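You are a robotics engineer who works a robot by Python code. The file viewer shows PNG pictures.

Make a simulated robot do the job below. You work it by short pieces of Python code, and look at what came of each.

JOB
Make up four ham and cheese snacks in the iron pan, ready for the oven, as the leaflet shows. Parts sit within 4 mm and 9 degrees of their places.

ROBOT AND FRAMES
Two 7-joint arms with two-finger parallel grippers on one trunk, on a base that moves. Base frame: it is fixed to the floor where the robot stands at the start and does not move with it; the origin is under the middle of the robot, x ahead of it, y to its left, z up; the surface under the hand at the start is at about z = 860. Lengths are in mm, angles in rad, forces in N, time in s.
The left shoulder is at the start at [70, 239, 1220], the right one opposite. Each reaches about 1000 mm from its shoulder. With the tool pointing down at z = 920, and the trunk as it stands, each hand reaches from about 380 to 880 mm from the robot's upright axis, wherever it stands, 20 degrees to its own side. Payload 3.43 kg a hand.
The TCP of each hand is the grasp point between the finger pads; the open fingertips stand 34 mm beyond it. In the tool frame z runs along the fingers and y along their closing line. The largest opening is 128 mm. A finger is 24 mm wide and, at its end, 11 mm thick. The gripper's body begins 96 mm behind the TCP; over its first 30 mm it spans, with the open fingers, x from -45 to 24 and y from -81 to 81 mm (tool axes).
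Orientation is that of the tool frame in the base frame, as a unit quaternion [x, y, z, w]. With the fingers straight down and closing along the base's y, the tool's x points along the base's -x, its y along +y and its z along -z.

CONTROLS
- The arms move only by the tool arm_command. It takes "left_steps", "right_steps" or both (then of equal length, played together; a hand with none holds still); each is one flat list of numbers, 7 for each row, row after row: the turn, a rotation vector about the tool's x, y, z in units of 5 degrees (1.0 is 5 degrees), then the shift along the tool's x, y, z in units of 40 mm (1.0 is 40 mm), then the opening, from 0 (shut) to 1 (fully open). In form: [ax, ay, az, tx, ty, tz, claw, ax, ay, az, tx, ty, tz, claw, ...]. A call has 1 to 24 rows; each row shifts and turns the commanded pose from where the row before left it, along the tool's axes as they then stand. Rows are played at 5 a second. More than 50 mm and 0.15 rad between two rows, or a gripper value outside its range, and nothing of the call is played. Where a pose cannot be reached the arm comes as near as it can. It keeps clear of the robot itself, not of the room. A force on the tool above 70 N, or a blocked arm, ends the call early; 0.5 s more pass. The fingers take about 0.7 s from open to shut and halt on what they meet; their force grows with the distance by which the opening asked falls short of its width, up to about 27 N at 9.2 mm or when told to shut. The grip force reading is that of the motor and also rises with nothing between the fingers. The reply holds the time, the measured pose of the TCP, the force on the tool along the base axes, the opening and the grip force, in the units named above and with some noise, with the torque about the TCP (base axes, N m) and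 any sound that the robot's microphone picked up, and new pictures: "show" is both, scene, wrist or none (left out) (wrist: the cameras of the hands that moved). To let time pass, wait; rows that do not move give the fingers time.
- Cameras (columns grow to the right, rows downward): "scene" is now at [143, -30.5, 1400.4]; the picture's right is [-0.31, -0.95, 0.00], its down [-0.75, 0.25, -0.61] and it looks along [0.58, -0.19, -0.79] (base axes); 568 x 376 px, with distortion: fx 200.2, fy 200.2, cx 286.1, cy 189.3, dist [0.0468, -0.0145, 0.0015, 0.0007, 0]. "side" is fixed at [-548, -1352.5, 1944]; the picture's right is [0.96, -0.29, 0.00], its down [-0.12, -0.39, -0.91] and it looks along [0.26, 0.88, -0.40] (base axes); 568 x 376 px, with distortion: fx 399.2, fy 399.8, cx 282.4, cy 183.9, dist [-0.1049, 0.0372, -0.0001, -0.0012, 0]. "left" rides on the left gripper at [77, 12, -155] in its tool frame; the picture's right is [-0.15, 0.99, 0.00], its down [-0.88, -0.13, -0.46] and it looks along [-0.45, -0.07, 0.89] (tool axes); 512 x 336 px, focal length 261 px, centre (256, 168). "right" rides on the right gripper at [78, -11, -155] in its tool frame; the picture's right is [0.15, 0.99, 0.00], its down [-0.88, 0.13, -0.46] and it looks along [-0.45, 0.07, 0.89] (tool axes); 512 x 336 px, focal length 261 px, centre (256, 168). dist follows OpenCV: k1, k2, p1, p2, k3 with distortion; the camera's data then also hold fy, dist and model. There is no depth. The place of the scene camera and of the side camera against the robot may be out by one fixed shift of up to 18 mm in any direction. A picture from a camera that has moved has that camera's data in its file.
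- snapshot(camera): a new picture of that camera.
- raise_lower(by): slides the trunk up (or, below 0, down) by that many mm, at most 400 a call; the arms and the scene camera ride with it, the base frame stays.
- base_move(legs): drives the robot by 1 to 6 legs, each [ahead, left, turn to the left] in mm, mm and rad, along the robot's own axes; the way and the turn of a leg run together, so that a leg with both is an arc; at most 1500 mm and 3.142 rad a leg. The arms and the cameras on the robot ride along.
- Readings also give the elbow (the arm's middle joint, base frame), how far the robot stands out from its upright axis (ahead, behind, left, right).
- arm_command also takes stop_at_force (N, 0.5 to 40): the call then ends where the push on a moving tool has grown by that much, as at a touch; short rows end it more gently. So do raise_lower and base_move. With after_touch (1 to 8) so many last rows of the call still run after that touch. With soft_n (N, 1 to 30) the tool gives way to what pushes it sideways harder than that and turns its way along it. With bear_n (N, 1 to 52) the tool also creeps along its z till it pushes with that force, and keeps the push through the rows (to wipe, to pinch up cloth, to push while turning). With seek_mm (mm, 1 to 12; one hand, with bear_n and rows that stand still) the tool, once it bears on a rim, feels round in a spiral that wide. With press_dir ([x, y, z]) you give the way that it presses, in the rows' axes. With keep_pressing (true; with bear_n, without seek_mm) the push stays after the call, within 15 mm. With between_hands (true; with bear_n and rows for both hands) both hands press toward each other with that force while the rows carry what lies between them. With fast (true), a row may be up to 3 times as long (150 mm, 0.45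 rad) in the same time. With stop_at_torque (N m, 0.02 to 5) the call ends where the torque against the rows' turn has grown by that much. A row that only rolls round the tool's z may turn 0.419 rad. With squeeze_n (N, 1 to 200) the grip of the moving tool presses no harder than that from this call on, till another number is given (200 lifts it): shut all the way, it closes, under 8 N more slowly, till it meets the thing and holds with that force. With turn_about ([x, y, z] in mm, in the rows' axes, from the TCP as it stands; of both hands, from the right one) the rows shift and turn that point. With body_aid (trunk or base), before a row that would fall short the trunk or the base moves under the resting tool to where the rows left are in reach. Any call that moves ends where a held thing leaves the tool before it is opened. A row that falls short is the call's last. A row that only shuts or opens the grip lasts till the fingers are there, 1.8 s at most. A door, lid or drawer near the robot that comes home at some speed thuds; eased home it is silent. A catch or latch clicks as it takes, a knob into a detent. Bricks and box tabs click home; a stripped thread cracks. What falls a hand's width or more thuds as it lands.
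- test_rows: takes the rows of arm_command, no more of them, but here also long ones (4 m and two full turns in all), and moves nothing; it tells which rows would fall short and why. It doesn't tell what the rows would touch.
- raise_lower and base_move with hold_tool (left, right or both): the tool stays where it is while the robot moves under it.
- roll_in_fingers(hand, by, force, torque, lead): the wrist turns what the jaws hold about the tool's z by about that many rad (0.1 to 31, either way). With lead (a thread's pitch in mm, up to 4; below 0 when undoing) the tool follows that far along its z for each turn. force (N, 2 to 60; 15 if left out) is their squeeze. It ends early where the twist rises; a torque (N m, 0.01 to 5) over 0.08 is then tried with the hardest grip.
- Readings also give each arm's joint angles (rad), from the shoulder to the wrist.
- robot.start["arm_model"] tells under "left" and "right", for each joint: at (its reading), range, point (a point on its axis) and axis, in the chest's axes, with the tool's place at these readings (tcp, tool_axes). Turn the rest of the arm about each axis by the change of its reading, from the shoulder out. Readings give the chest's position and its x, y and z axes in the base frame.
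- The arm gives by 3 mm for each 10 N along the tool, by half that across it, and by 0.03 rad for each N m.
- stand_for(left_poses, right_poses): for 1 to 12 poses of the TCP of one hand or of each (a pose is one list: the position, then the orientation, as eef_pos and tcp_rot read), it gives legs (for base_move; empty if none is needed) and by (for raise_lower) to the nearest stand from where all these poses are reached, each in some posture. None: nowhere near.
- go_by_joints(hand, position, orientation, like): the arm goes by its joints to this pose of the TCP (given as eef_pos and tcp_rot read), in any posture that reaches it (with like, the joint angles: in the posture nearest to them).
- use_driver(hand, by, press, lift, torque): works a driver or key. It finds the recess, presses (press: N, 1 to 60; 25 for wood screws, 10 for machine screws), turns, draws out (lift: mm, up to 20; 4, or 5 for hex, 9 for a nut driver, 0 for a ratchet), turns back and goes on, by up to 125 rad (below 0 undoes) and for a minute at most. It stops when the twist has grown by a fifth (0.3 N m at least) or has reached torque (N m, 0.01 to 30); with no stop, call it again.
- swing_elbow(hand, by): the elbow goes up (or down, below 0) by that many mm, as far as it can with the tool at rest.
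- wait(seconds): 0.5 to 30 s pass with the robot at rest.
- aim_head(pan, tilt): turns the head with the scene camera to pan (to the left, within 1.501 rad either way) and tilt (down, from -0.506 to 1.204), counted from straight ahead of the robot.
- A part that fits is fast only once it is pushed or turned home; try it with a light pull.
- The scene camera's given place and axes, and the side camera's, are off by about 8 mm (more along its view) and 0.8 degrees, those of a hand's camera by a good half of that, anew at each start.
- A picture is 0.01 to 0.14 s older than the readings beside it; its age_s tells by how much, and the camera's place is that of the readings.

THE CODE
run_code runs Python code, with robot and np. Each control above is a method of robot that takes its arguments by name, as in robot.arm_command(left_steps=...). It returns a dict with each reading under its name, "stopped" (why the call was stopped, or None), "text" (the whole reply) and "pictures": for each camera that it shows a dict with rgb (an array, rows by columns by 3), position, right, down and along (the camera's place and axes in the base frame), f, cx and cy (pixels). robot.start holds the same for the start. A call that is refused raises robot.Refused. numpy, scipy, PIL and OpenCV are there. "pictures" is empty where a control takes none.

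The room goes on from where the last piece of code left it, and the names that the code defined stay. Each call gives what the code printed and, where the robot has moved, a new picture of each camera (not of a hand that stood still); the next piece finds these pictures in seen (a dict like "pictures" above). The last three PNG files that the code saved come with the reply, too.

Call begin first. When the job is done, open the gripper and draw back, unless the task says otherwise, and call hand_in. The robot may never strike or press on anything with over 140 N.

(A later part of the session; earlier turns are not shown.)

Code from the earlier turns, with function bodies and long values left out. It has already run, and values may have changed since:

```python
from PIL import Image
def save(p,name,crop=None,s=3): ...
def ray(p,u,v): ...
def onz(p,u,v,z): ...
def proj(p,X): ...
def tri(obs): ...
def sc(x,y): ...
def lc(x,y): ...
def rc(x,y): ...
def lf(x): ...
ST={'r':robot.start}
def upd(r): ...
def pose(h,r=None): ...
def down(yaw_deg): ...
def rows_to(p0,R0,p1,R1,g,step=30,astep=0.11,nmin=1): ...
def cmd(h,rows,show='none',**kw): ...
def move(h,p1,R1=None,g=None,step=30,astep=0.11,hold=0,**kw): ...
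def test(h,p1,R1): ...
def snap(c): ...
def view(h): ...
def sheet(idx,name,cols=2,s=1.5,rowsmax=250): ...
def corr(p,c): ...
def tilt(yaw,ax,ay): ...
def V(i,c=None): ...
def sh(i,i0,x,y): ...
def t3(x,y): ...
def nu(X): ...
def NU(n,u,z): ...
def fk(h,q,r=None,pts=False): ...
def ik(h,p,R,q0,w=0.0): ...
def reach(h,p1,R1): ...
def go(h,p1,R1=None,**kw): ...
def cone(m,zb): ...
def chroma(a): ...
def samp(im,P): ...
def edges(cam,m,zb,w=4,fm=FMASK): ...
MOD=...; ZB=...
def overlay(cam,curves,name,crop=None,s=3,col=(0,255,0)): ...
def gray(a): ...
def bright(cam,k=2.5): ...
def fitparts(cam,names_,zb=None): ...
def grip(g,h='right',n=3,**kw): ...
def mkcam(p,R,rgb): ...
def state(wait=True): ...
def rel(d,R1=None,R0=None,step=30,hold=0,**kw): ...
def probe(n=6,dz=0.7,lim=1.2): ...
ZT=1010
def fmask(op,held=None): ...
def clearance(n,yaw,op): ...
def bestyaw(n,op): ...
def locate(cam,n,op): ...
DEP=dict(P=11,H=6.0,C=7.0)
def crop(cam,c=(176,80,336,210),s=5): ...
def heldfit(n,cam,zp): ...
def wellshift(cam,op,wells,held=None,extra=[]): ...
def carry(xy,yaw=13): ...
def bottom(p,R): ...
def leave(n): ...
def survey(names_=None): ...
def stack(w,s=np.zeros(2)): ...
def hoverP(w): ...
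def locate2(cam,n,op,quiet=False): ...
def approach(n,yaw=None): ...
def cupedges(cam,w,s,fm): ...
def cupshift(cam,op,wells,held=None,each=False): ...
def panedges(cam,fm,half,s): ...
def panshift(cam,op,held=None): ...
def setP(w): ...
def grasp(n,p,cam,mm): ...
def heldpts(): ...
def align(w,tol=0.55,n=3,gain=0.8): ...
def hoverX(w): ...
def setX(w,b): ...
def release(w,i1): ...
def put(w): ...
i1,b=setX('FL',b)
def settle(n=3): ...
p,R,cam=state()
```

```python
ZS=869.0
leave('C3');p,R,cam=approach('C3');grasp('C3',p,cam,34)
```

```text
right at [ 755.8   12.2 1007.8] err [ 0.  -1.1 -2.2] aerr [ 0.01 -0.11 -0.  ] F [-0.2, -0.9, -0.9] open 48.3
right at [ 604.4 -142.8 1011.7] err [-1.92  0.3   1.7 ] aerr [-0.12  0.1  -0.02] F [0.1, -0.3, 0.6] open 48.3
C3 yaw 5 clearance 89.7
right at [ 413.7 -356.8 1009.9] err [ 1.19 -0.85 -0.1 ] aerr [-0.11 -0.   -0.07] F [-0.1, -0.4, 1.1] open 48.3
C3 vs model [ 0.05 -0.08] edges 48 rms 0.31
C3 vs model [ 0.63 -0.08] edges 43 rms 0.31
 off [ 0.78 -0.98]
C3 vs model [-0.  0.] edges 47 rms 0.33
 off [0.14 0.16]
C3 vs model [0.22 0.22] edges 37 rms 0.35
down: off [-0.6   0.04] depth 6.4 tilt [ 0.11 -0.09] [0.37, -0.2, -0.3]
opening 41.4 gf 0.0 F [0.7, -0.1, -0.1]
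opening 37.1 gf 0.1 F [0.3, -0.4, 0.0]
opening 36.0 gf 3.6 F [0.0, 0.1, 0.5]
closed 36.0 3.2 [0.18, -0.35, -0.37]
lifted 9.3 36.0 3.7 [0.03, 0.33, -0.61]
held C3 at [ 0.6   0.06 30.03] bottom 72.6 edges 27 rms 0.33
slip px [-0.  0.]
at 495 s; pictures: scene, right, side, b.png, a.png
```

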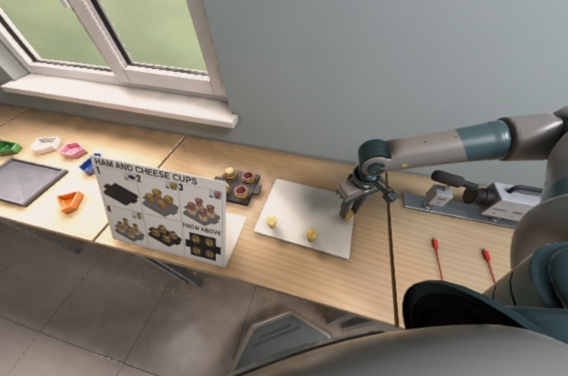

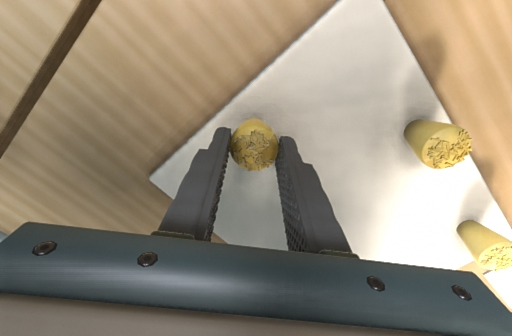

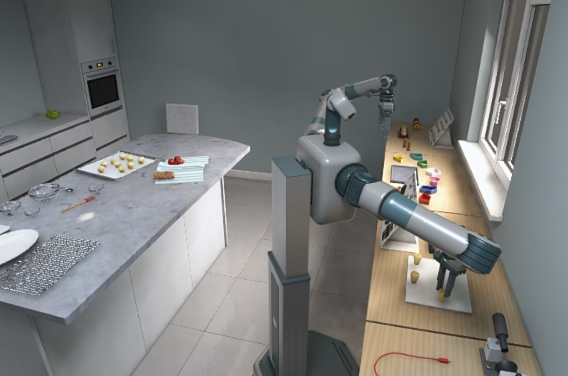

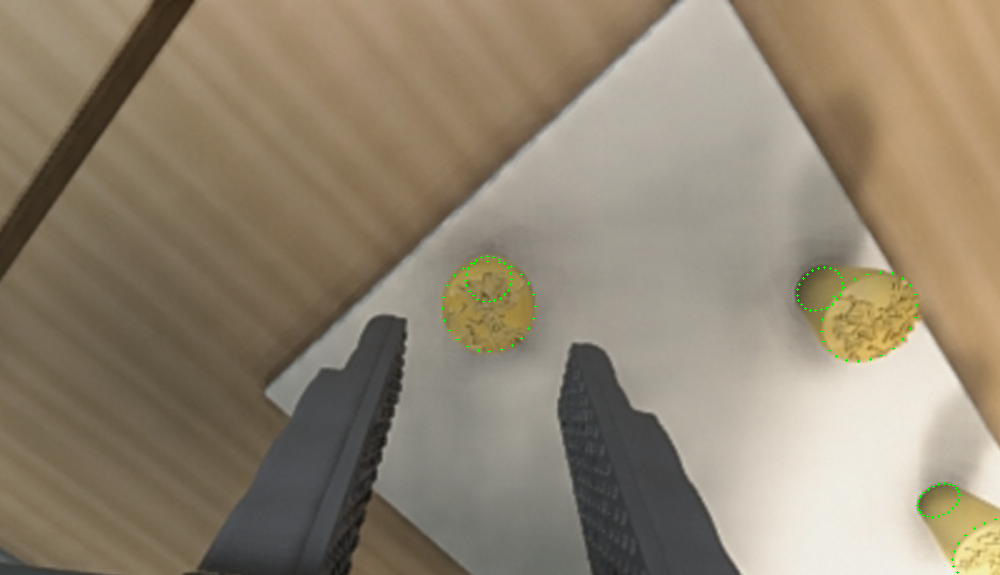

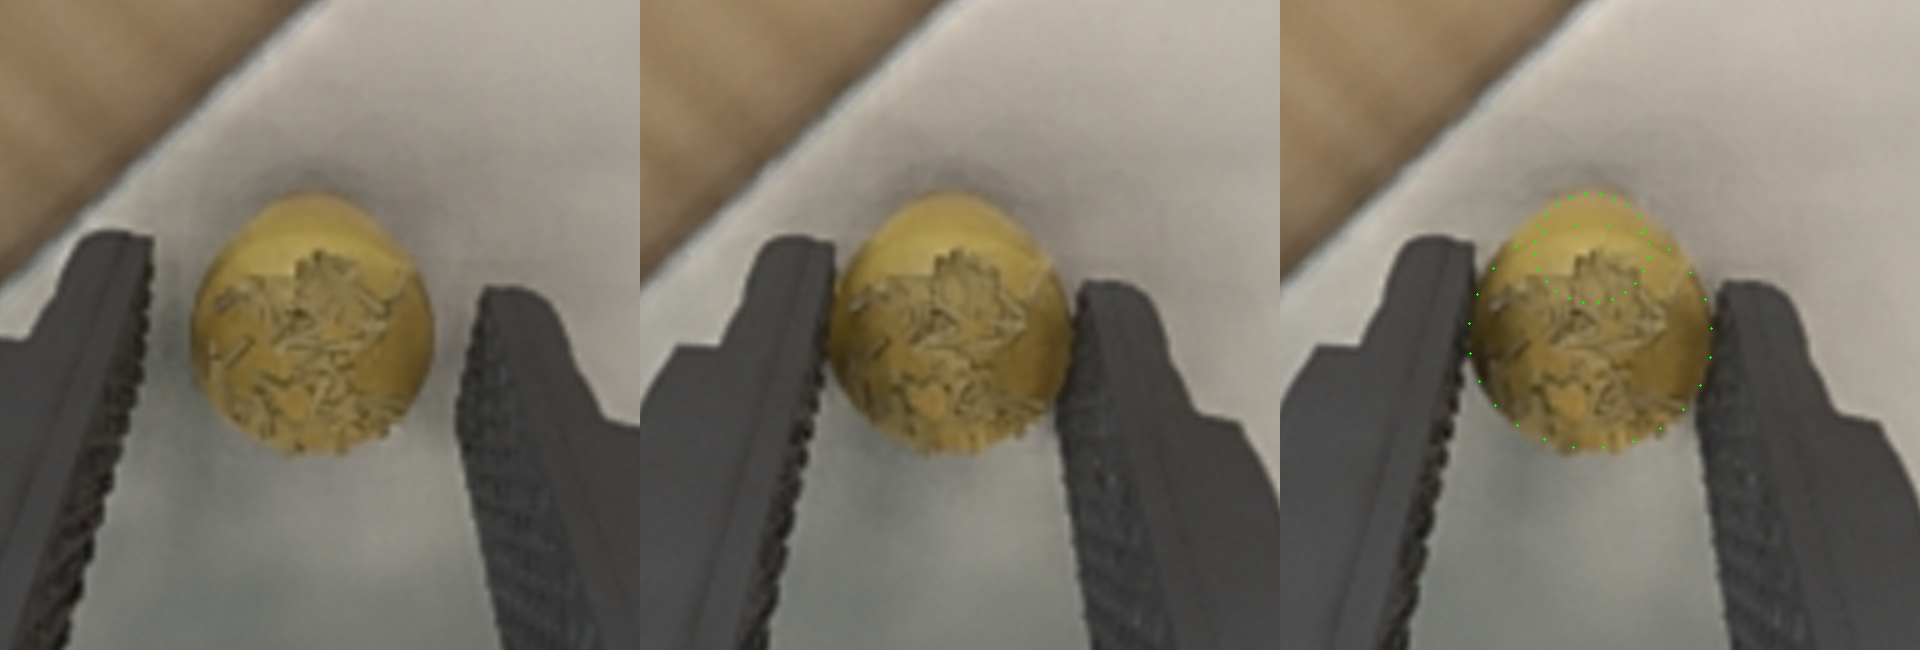

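```python
def putC(w):
    b=hoverX(w);i1,b=setX(w,b)
    if b[2]>ZS+2.5: Image.fromarray(i1).save('b.png');raise Exception('not down')
    settle();p,R,cam=state();release(w,crop(cam))
putC('FR')
```

```text
right at [ 415.8 -357.1 1010.4] err [ 0.3 -1.6  0.4] aerr [0. 0. 0.] F [-0.4, 0.3, -0.1] open 36.0
right at [ 577.4 -182.  1011.2] err [-2.42  3.5   1.2 ] aerr [-0.29 -0.49 -0.03] F [0.7, -0.5, 0.4] open 36.0
right at [ 713.6  -55.1 1010. ] err [1.38 0.59 0.  ] aerr [-0.15  0.33  0.1 ] F [0.9, -0.5, -0.4] open 36.0
 pan shift [-0.18 -0.3 ] [12 48  2 21] 0.24
 pan shift [-0.03  0.06] [15 43  2 20] 0.2
off [-1.79  0.47] bottom 910.5 F [0.19, -0.35, -0.22] tilt [0.  0.1]
 pan shift [-0.87  0.65] [14 49  2 20] 0.19
off [ 0.14 -0.62] bottom 909.7 F [0.26, 0.46, -0.29] tilt [0.01 0.14]
 pan shift [-1.11 -0.27] [21 43  1 17] 0.27
off [ 0.81 -0.74] bottom 872.7 F [-0.08, 0.18, -0.32] tilt [0.03 0.09]
 pan shift [-0.3  -0.86] [21 36  0 18] 0.15
off [0.06 0.26] bottom 873.4 F [-0.26, -0.16, -0.08] tilt [0.04 0.09]
STOPPED: stopped in row 10 (right hand): the force on the tool changed by as much as was asked; the commanded pose now lies on the row's line, as far along as the tool got
 pan shift [0.07 0.16] [21 35  0 19] 0.2
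off [-0.42 -0.12] bottom 868.7 F [0.1, -0.19, 0.28] tilt [0.04 0.01]
tips at 905.0952275998259
 bottom 868.7 [0.21, 0.7, 0.2]
 bottom 868.4 [0.04, -0.36, 2.26]
opening 47.8 gf 0.1 F [0.2, 0.0, -0.1]
 pan shift [-0.32  0.01] [19 43  2 18] 0.21
at 519 s; pictures: scene, right, side, a.png, b.png
```

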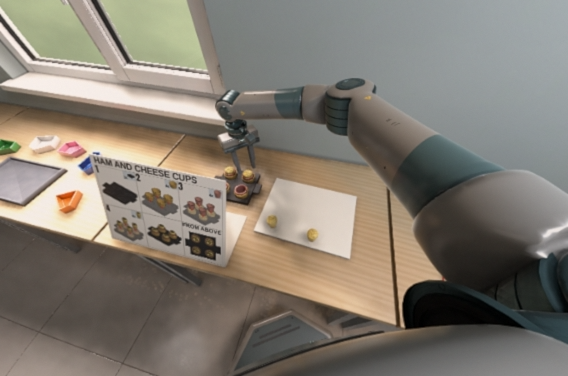

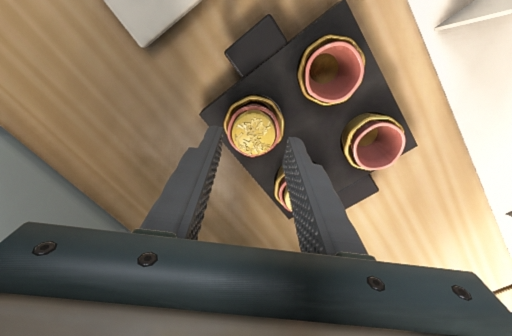

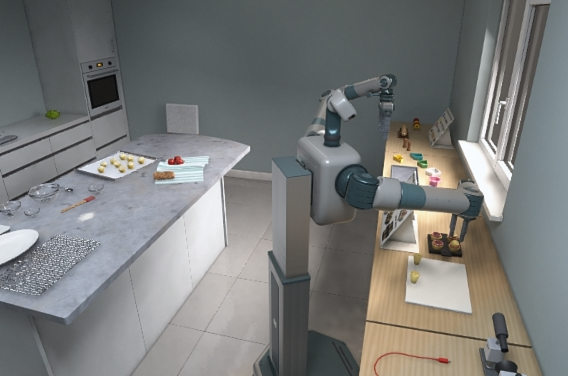

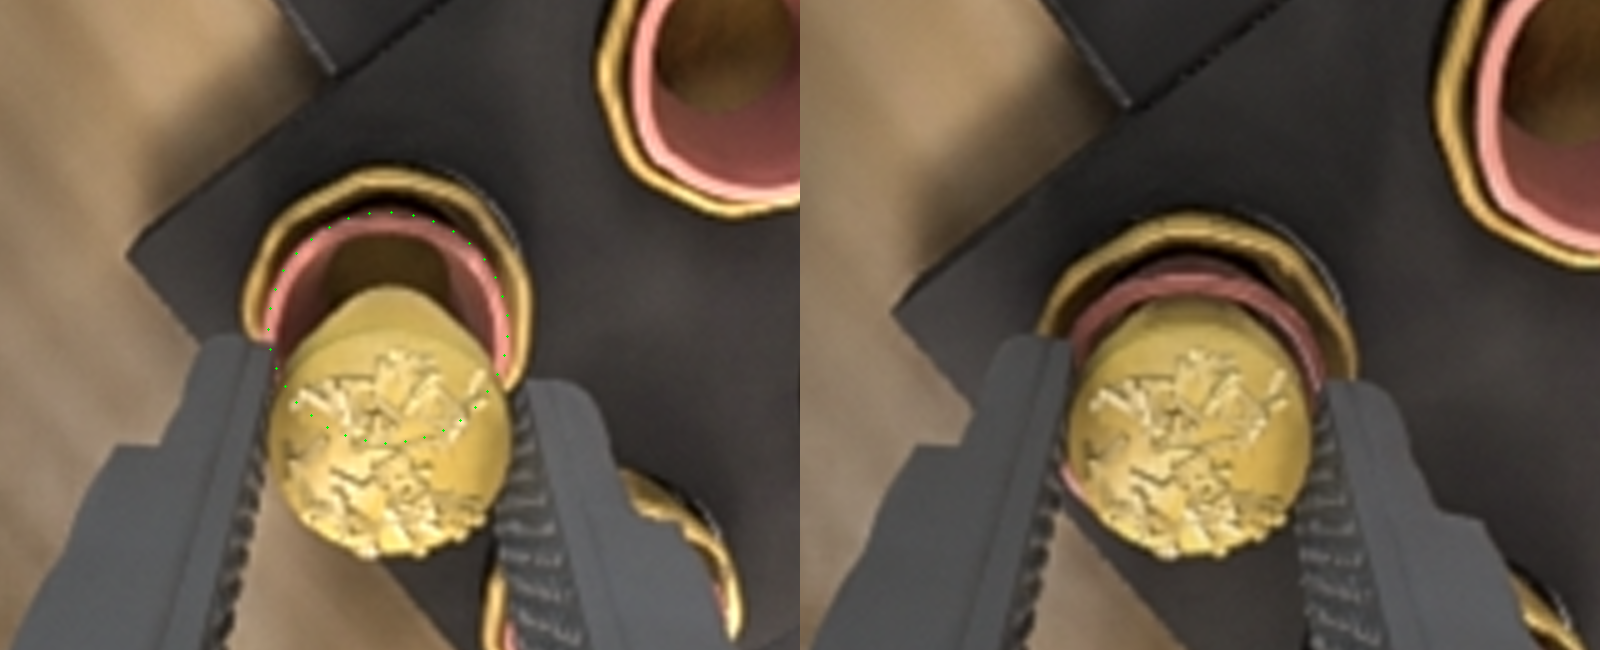

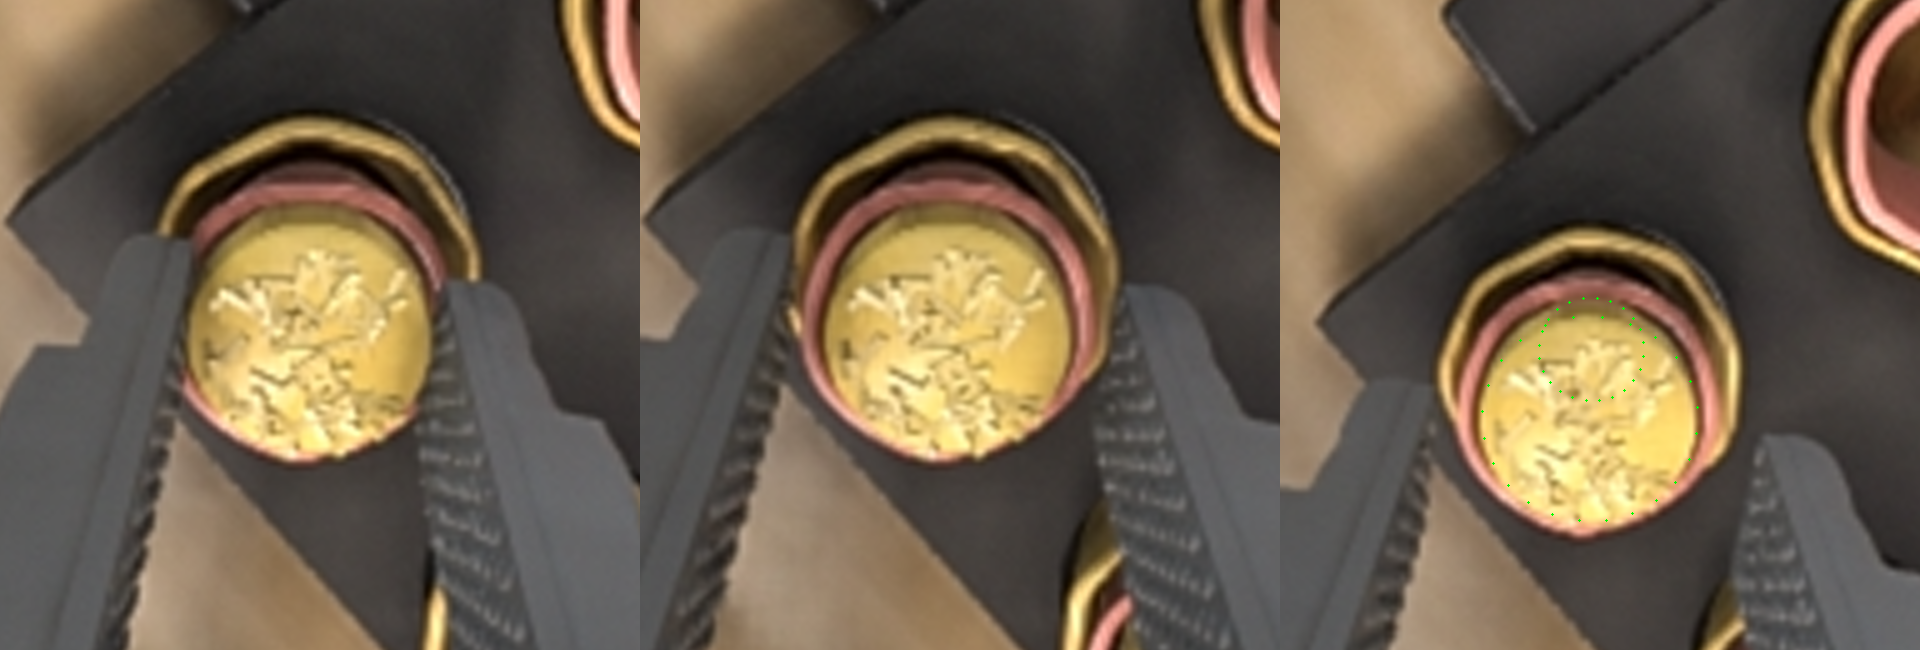

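```python
leave('C2');p,R,cam=approach('C2');grasp('C2',p,cam,34);print(ST['r']['right_joint angles'])
```

```text
right at [ 712.4  -55.4 1009.7] err [-1.9 -0.7 -0.3] aerr [0. 0. 0.] F [-0.1, 0.1, -0.5] open 47.8
right at [ 607.3 -144.9 1010.3] err [ 0.98 -1.8   0.3 ] aerr [ 0.01 -0.11  0.21] F [1.2, -0.5, -0.1] open 47.8
C2 yaw 5 clearance 90.9
right at [ 381.8 -207.8 1008.5] err [ 0.32  0.46 -1.5 ] aerr [-0.23  0.1   0.04] F [0.6, 0.1, 1.2] open 47.8
C2 vs model [ 0.34 -1.03] edges 48 rms 0.31
C2 vs model [-0.7  -0.42] edges 41 rms 0.28
 off [ 0.23 -1.61]
C2 vs model [ 0.12 -0.86] edges 48 rms 0.41
 off [-0.26  0.47]
C2 vs model [-0.36 -0.03] edges 38 rms 0.34
down: off [-0.46  0.64] depth 5.0 tilt [ 0.   -0.29] [-0.24, -0.45, 0.52]
opening 40.7 gf 0.0 F [0.5, 0.3, 0.4]
opening 37.8 gf 0.3 F [-0.5, 0.9, -0.1]
opening 35.3 gf 4.1 F [1.1, 0.0, -0.3]
closed 35.3 4.3 [-0.51, 0.08, 0.28]
lifted 9.5 35.3 4.8 [-0.19, -0.01, -0.23]
held C2 at [ 0.61 -0.03 31.67] bottom 74.2 edges 25 rms 0.27
slip px [-0.  0.]
[1.288, 0.84, -1.831, 2.386, -2.051, 1.405, -1.609]
at 535 s; pictures: scene, right, side, b.png, a.png
```

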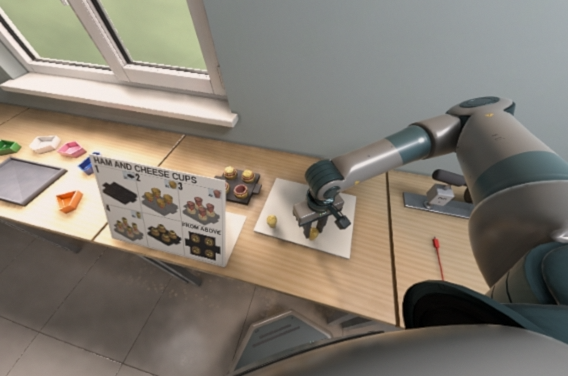

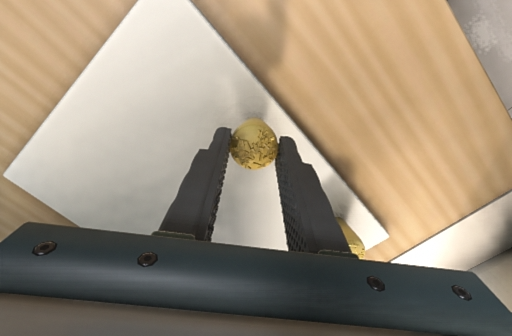

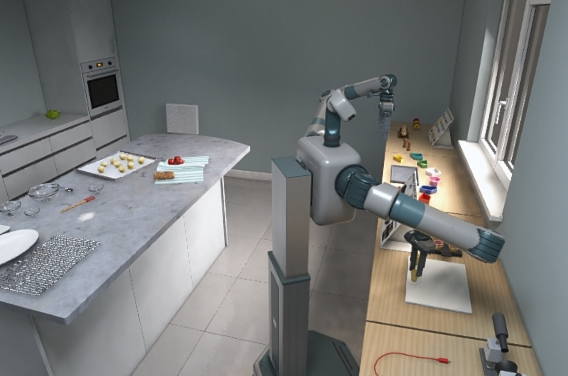

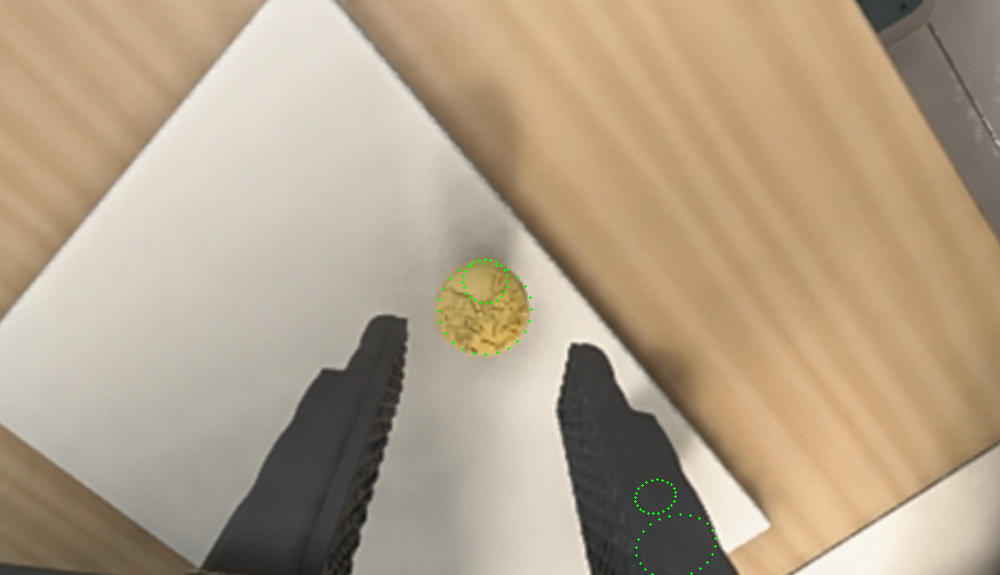

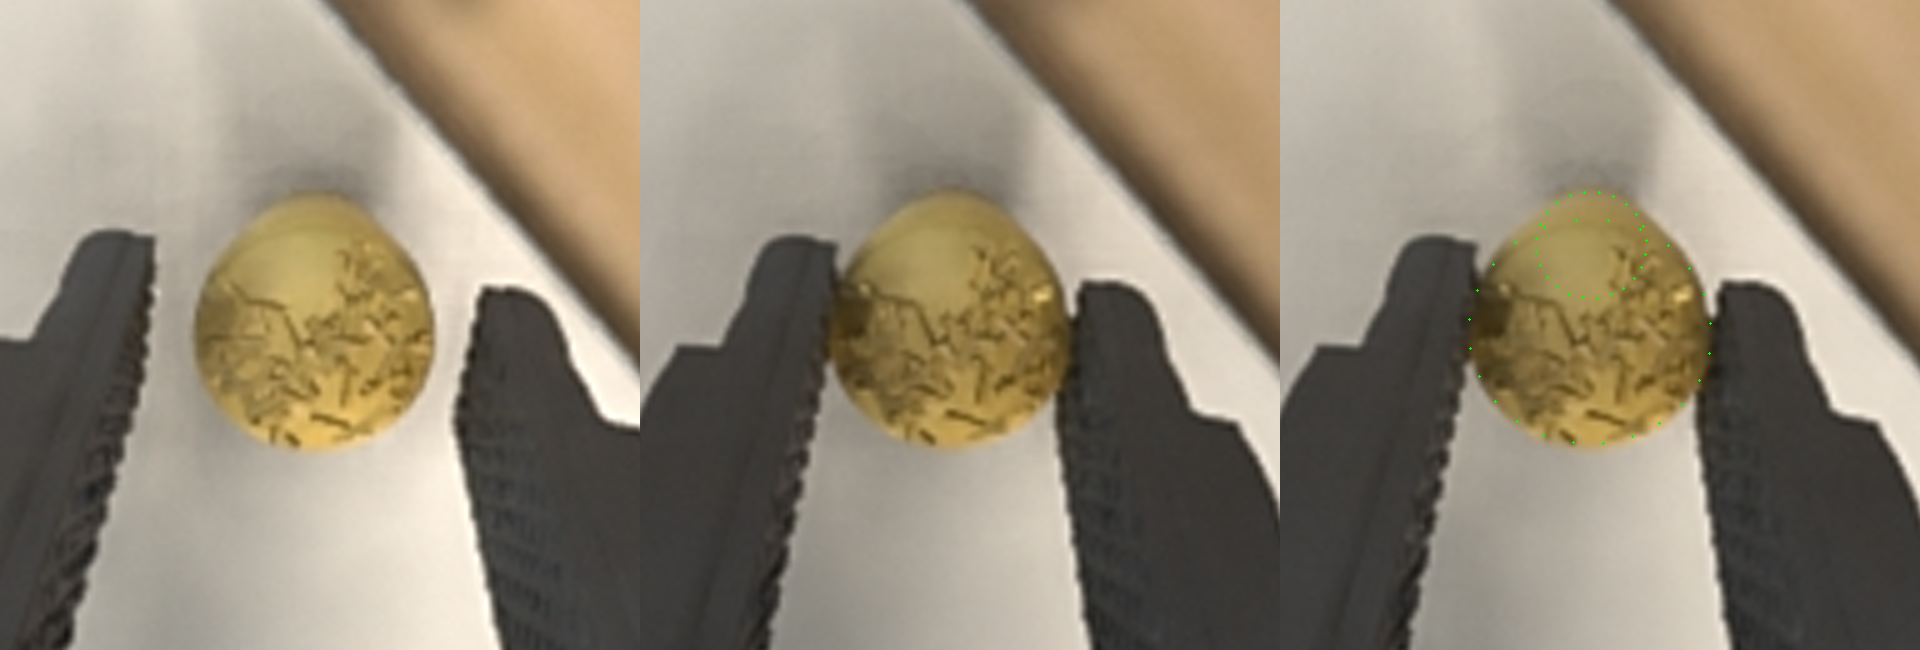

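```python
putC('NL')
```

```text
right at [ 382.7 -209.6 1010. ] err [-1.  -1.9  0. ] aerr [0. 0. 0.] F [-0.6, 0.3, -0.3] open 35.3
right at [ 578.6 -183.2 1010.4] err [-1.22  2.3   0.4 ] aerr [ 0.05 -0.46  0.1 ] F [-0.4, 0.3, -1.2] open 35.3
right at [ 688.8   54.  1012.3] err [ 2.05 -0.6   2.3 ] aerr [-0.   0.   0.1] F [0.1, 1.1, -1.2] open 35.3
 pan shift [-0.58 -0.98] [12 39  5 16] 0.33
 pan shift [-0.33 -0.48] [10 42  2 11] 0.38
off [-1.19 -0.13] bottom 909.7 F [0.13, -0.19, -0.22] tilt [0.01 0.03]
 pan shift [-0.4  -1.03] [12 43  2 15] 0.32
off [-0.16  0.01] bottom 910.3 F [-0.1, -0.02, -0.25] tilt [0.   0.03]
 pan shift [ 0.35 -0.58] [ 8 38  0  8] 0.3
off [0.64 0.75] bottom 873.4 F [0.6, 0.3, -0.29] tilt [0.04 0.05]
 pan shift [-0.73 -0.82] [ 9 36  0  7] 0.32
off [-0.18  0.14] bottom 873.2 F [-0.13, 0.42, -0.27] tilt [0.04 0.02]
STOPPED: stopped in row 9 (right hand): the force on the tool changed by as much as was asked; the commanded pose now lies on the row's line, as far along as the tool got
 pan shift [-0.64 -0.33] [ 6 33  0  6] 0.26
off [-0.16 -0.38] bottom 868.4 F [-0.01, -0.51, -0.29] tilt [0.03 0.03]
tips at 906.4432896582939
 bottom 868.6 [0.31, 0.08, 0.27]
 bottom 867.4 [0.55, 0.42, 0.47]
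opening 48.2 gf 0.2 F [0.6, -0.4, -0.1]
 pan shift [ 0.01 -0.53] [ 7 31  1 10] 0.28
at 560 s; pictures: scene, right, side, a.png, b.png
```

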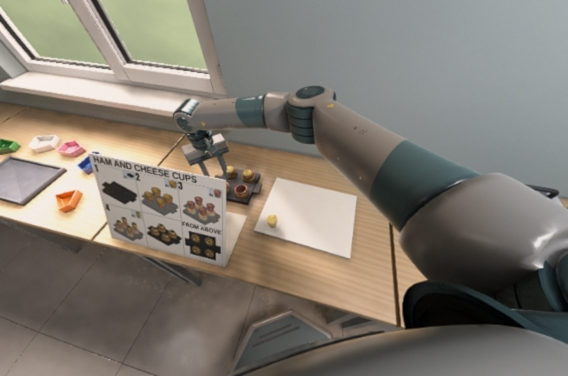

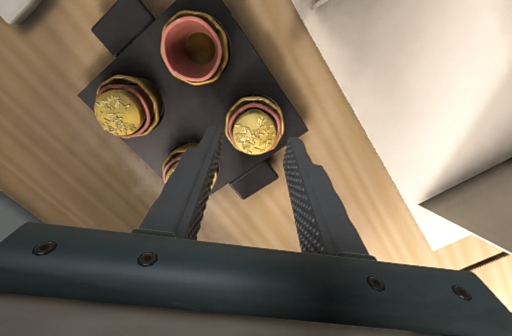

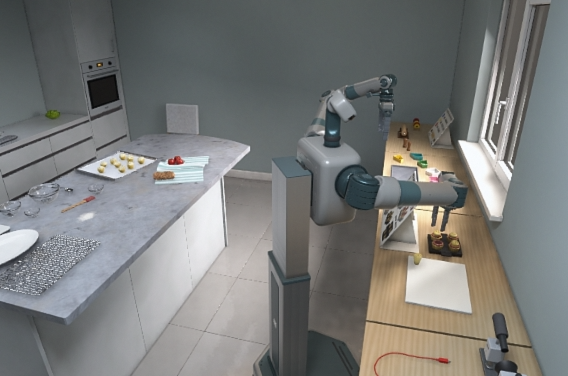

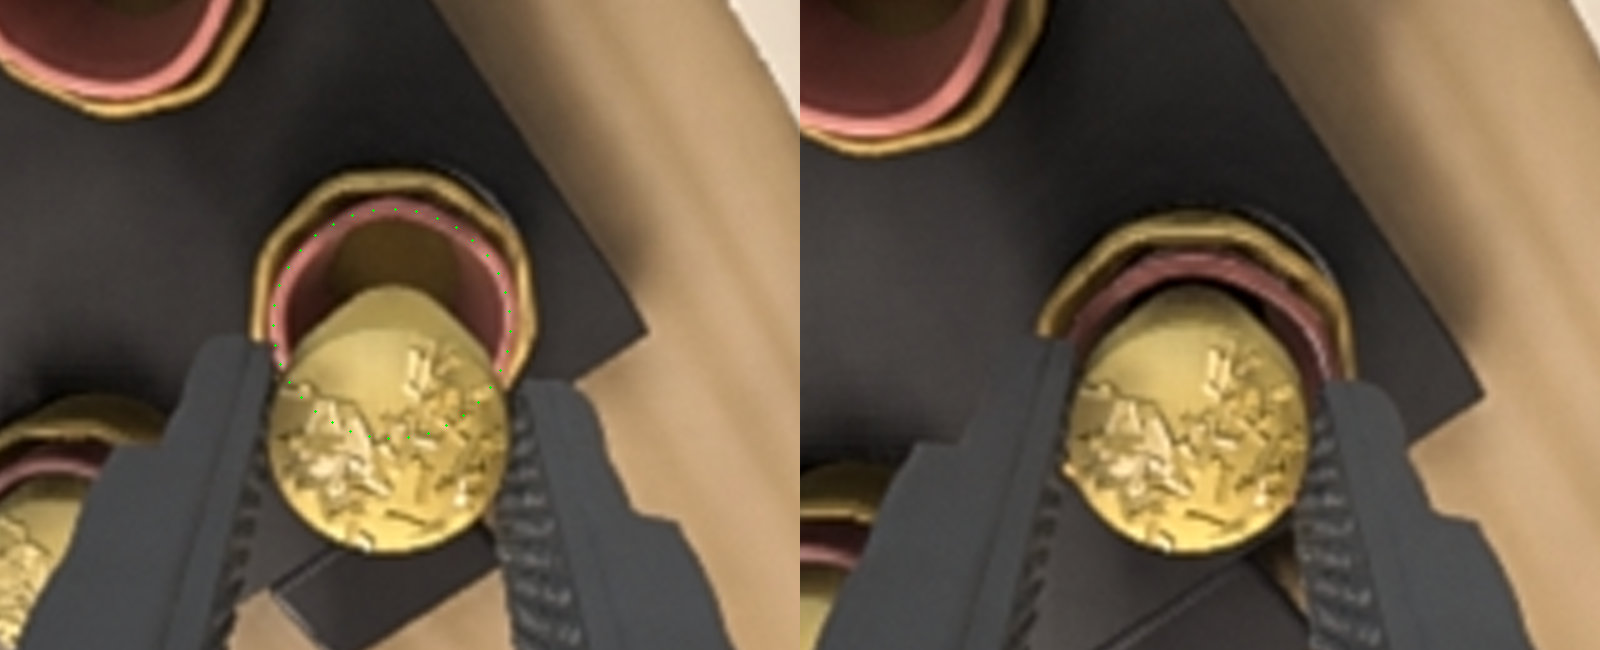

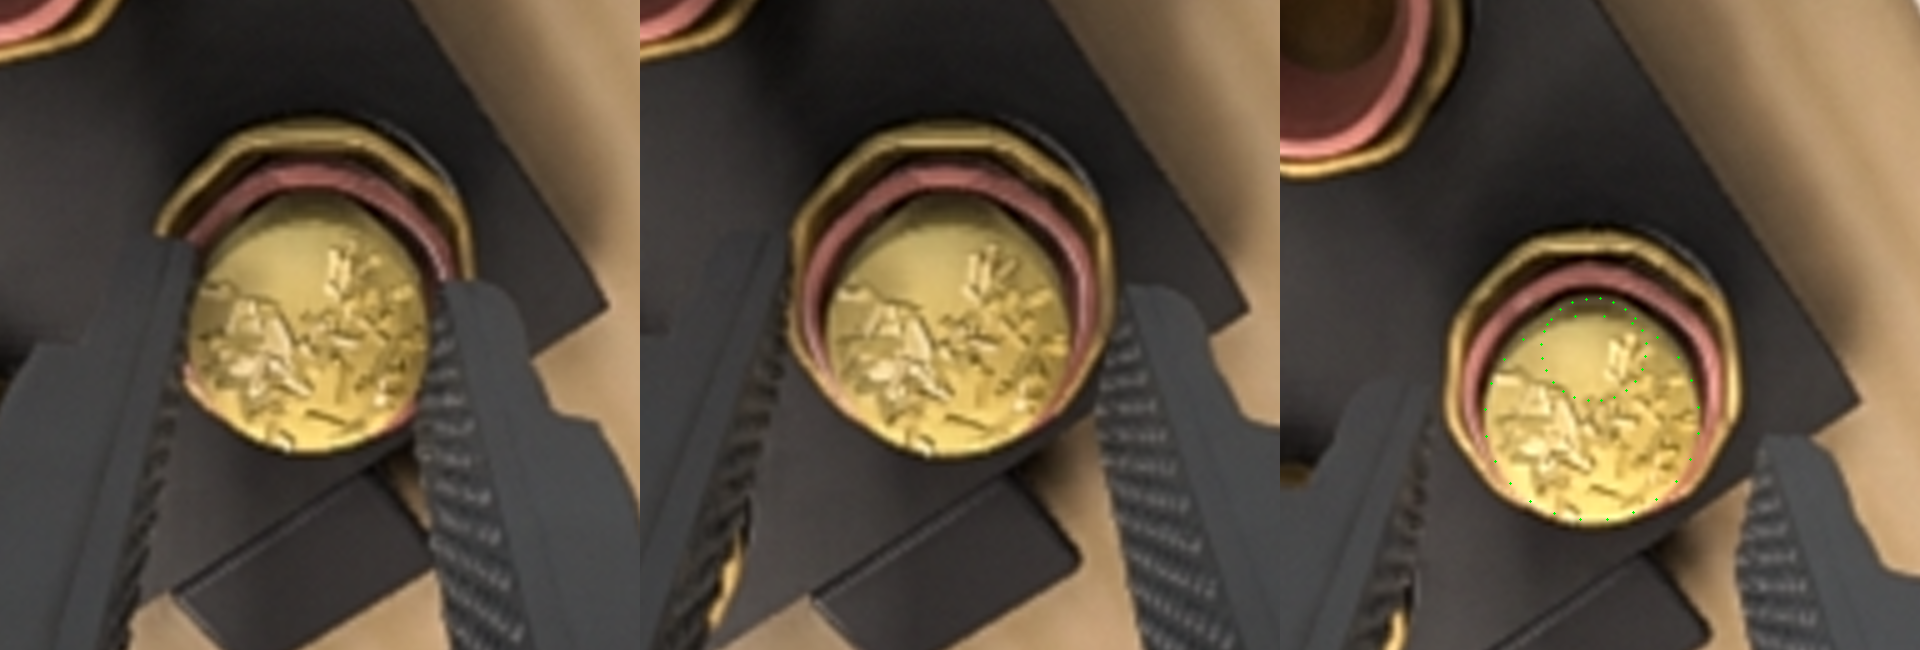

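```python
leave('C1')
go('right',NU(530,150,ZT),down(52))
print(ST['r']['right_joint angles'],ST['r']['right_elbow'])
p,R,cam=state();overlay(cam,[cone(MOD['C1'],ZB)[::3]],'a.png',None,2.5)
X=onz(cam,0,0,860)
q,e=ik('right',np.r_[MOD['C1'][:2],943],down(52),np.array(ST['r']['right_joint angles']));print(q,e,[nu(x) for x in fk('right',q,pts=True)[2][3:]])
```

```text
right at [ 688.9   55.1 1010.3] err [0.3 0.5 0.3] aerr [0. 0. 0.] F [-0.3, -0.4, -1.0] open 48.2
right at [ 604.8 -143.3 1011.2] err [-1.52 -0.2   1.2 ] aerr [ 0.56  0.16 -0.13] F [0.0, -0.6, 0.5] open 48.2
right at [ 530.5 -153.6 1007.9] err [ 1.56  0.1  -2.1 ] aerr [-0.57 -0.15  0.21] F [-0.4, 0.1, 0.4] open 48.2
[1.485, 0.641, -1.766, 1.998, -1.747, 1.382, -2.67] [430.5, -472.9, 1314.1]
[ 1.37  0.51 -1.83  2.04 -1.9   1.34 -2.45] 2.179519275622897e-10 [array([ 603.51, -116.97, 1267.79]), array([ 572.82,  -14.67, 1232.32]), array([ 450.11,  170.98, 1179.01]), array([ 450.04,  170.95, 1124.01])]
at 566 s; pictures: scene, right, side, a.png
```

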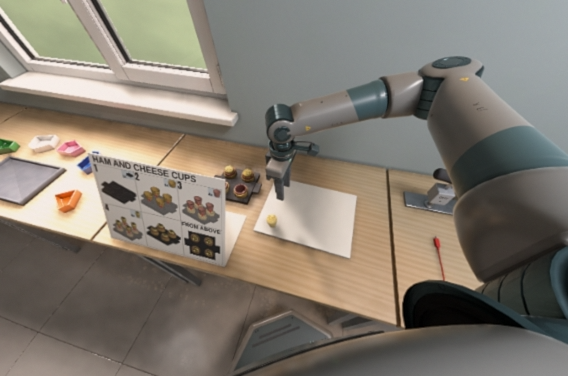

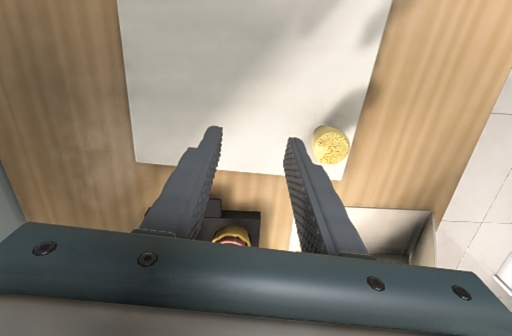

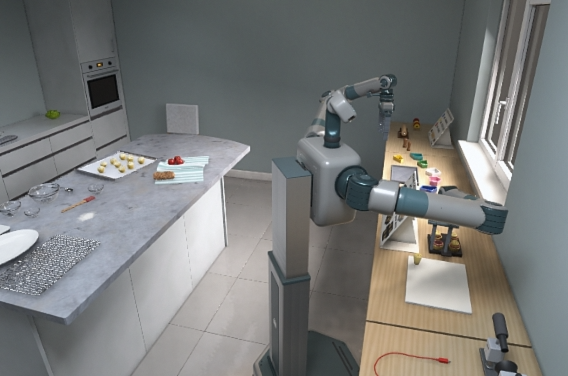

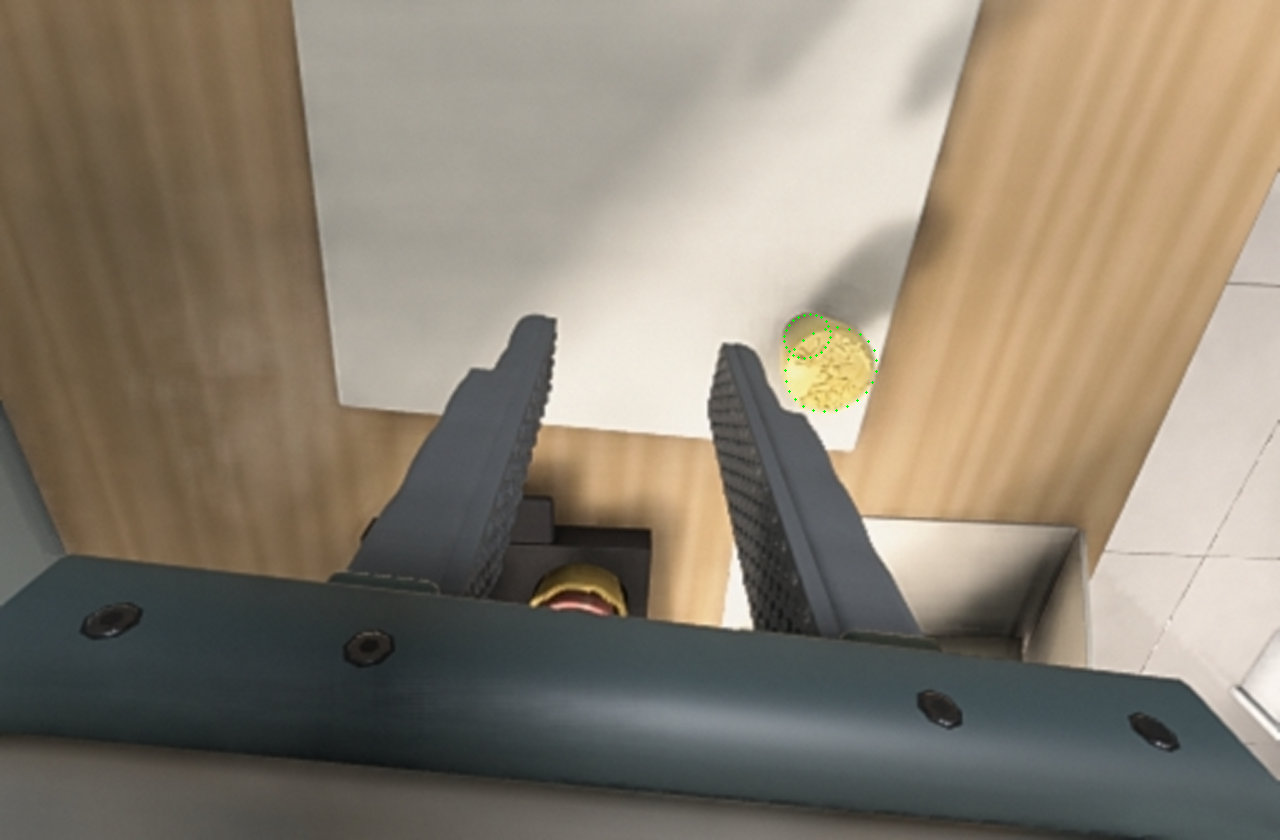

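```python
p,R,cam=state();rel(np.r_[MOD['C1'][:2],ZT]-p,down(52),R,step=5,stop_at_force=3)
if ST['r']['stopped']: raise Exception('touched something')
p,R,cam=approach('C1',52);grasp('C1',p,cam,34)
```

```text
C1 yaw 52 clearance 99
right at [ 473.4  -94.4 1011.3] err [ 1.07 -0.86  1.3 ] aerr [ 0.41  0.2  -0.41] F [0.0, -0.3, 0.6] open 48.2
C1 vs model [ 0.73 -0.73] edges 41 rms 0.29
C1 vs model [0.3  0.24] edges 44 rms 0.26
 off [ 0.08 -0.22]
C1 vs model [-0.28 -0.83] edges 39 rms 0.32
down: off [-1.03 -0.18] depth 6.9 tilt [0.03 0.07] [0.09, 0.0, 0.06]
opening 41.5 gf 0.1 F [0.0, 0.6, 0.1]
opening 37.1 gf 0.0 F [0.1, 1.2, -0.1]
opening 35.7 gf 3.5 F [-1.1, -0.8, 2.9]
closed 35.7 3.3 [-0.61, -0.03, 2.48]
lifted 10.5 35.7 3.8 [0.0, 0.0, -0.32]
held C1 at [ 0.64 -0.15 30.03] bottom 72.4 edges 24 rms 0.23
slip px [-0.01 -0.  ]
at 580 s; pictures: scene, right, side, b.png, a.png
```

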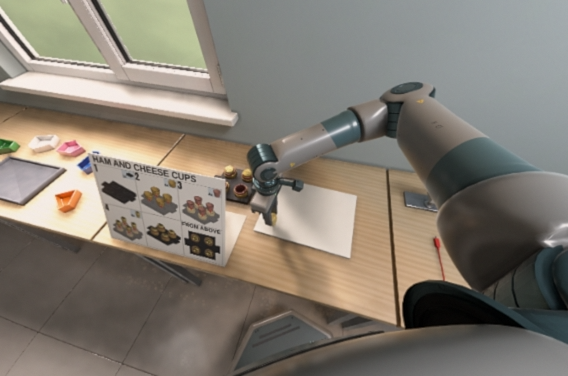

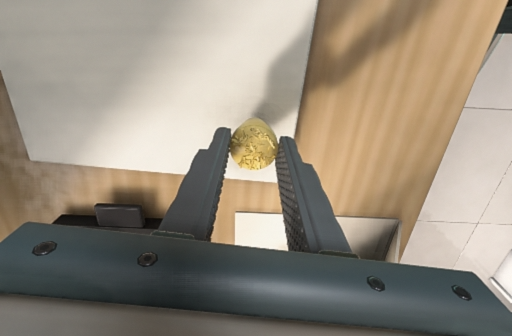

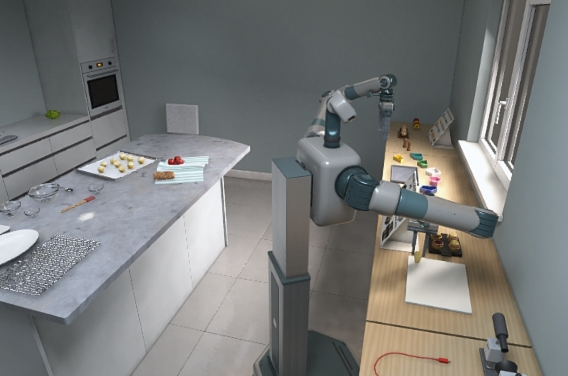

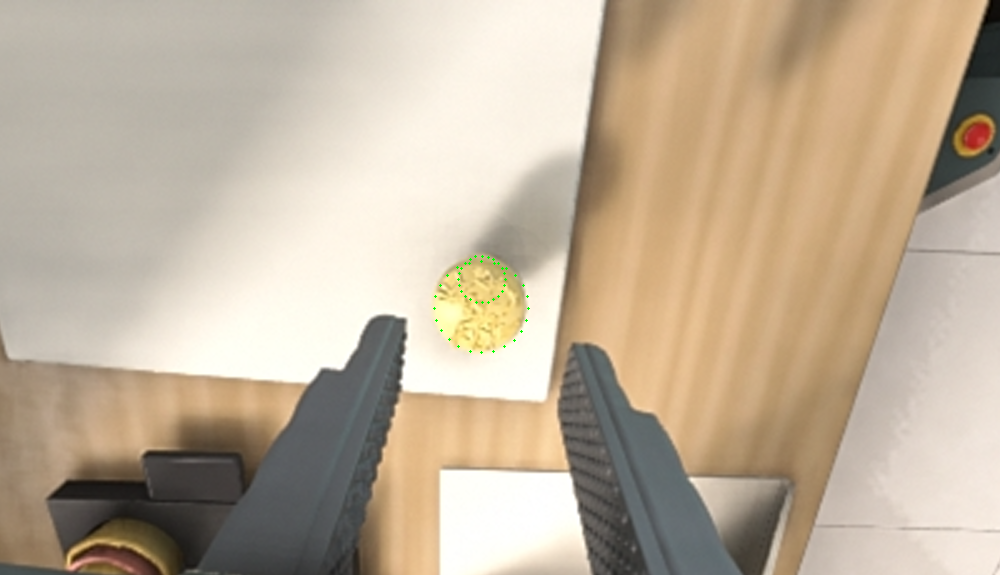

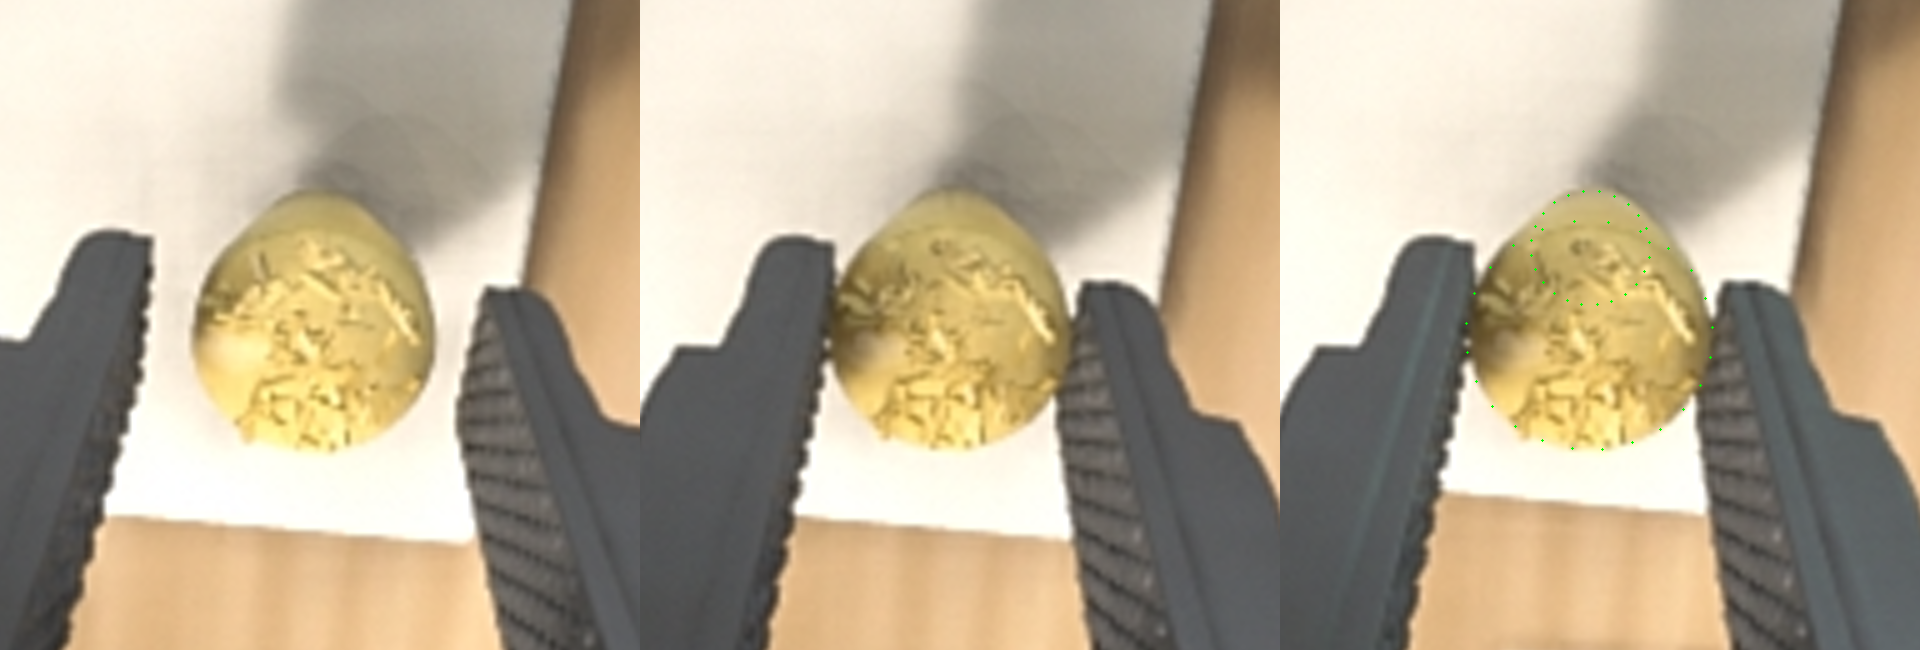

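```python
p,R=pose('right');go('right',[p[0],p[1],ZT],R,step=15);go('right',NU(510,150,ZT),down(48),step=20)
putC('NR')
```

```text
right at [ 473.7  -92.6 1009.2] err [-0.4  0.2 -0.8] aerr [ 0.15 -0.05  0.  ] F [-0.5, -0.1, 0.5] open 35.7
right at [ 511.9 -142.6 1009.4] err [-0.08  0.5  -0.6 ] aerr [0.01 0.26 0.05] F [0.6, 0.1, -0.8] open 35.7
right at [ 512.9 -143.7 1010.4] err [ 1.  -1.1  0.4] aerr [ 0.05 -0.1  -0.  ] F [0.1, -0.5, 0.2] open 35.7
right at [ 579.1 -185.9 1010.6] err [-0.72 -0.4   0.6 ] aerr [ 0.03 -0.23 -0.14] F [-0.9, 0.4, 0.2] open 35.7
right at [ 643.8  -12.8 1009.8] err [-0.37  0.32 -0.2 ] aerr [ 0.01 -0.11 -0.14] F [0.4, 0.0, -0.7] open 35.7
 pan shift [ 0.22 -0.38] [ 5 49  1 13] 0.26
 pan shift [-0.28 -0.62] [ 5 49  1 12] 0.24
off [ 1.9  -0.27] bottom 910.1 F [-0.42, -0.1, -0.32] tilt [-0.32  0.03]
 pan shift [-0.11 -0.25] [ 5 49  1 12] 0.33
off [0.17 0.17] bottom 910.8 F [0.01, 0.22, -0.44] tilt [-0.4  -0.06]
 pan shift [-0.07 -0.38] [ 1 49  1 12] 0.18
off [-0.82 -0.34] bottom 874.2 F [-0.1, 0.25, -0.48] tilt [0.02 0.21]
 pan shift [-1.08 -0.21] [ 2 49  1 12] 0.27
off [-0.46  0.16] bottom 873.9 F [0.17, 0.3, -0.63] tilt [0.02 0.2 ]
STOPPED: stopped in row 10 (right hand): the force on the tool changed by as much as was asked; the commanded pose now lies on the row's line, as far along as the tool got
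 pan shift [-0.06  0.2 ] [ 1 49  1 11] 0.28
off [-0.11  0.51] bottom 870.0 F [-0.16, -0.43, 0.48] tilt [0.04 0.19]
tips at 906.1914499301618
opening 47.7 gf 0.1 F [0.1, -0.4, -0.3]
 pan shift [-0.01 -0.89] [ 7 30  0 12] 0.23
at 602 s; pictures: scene, right, side, a.png, b.png
```

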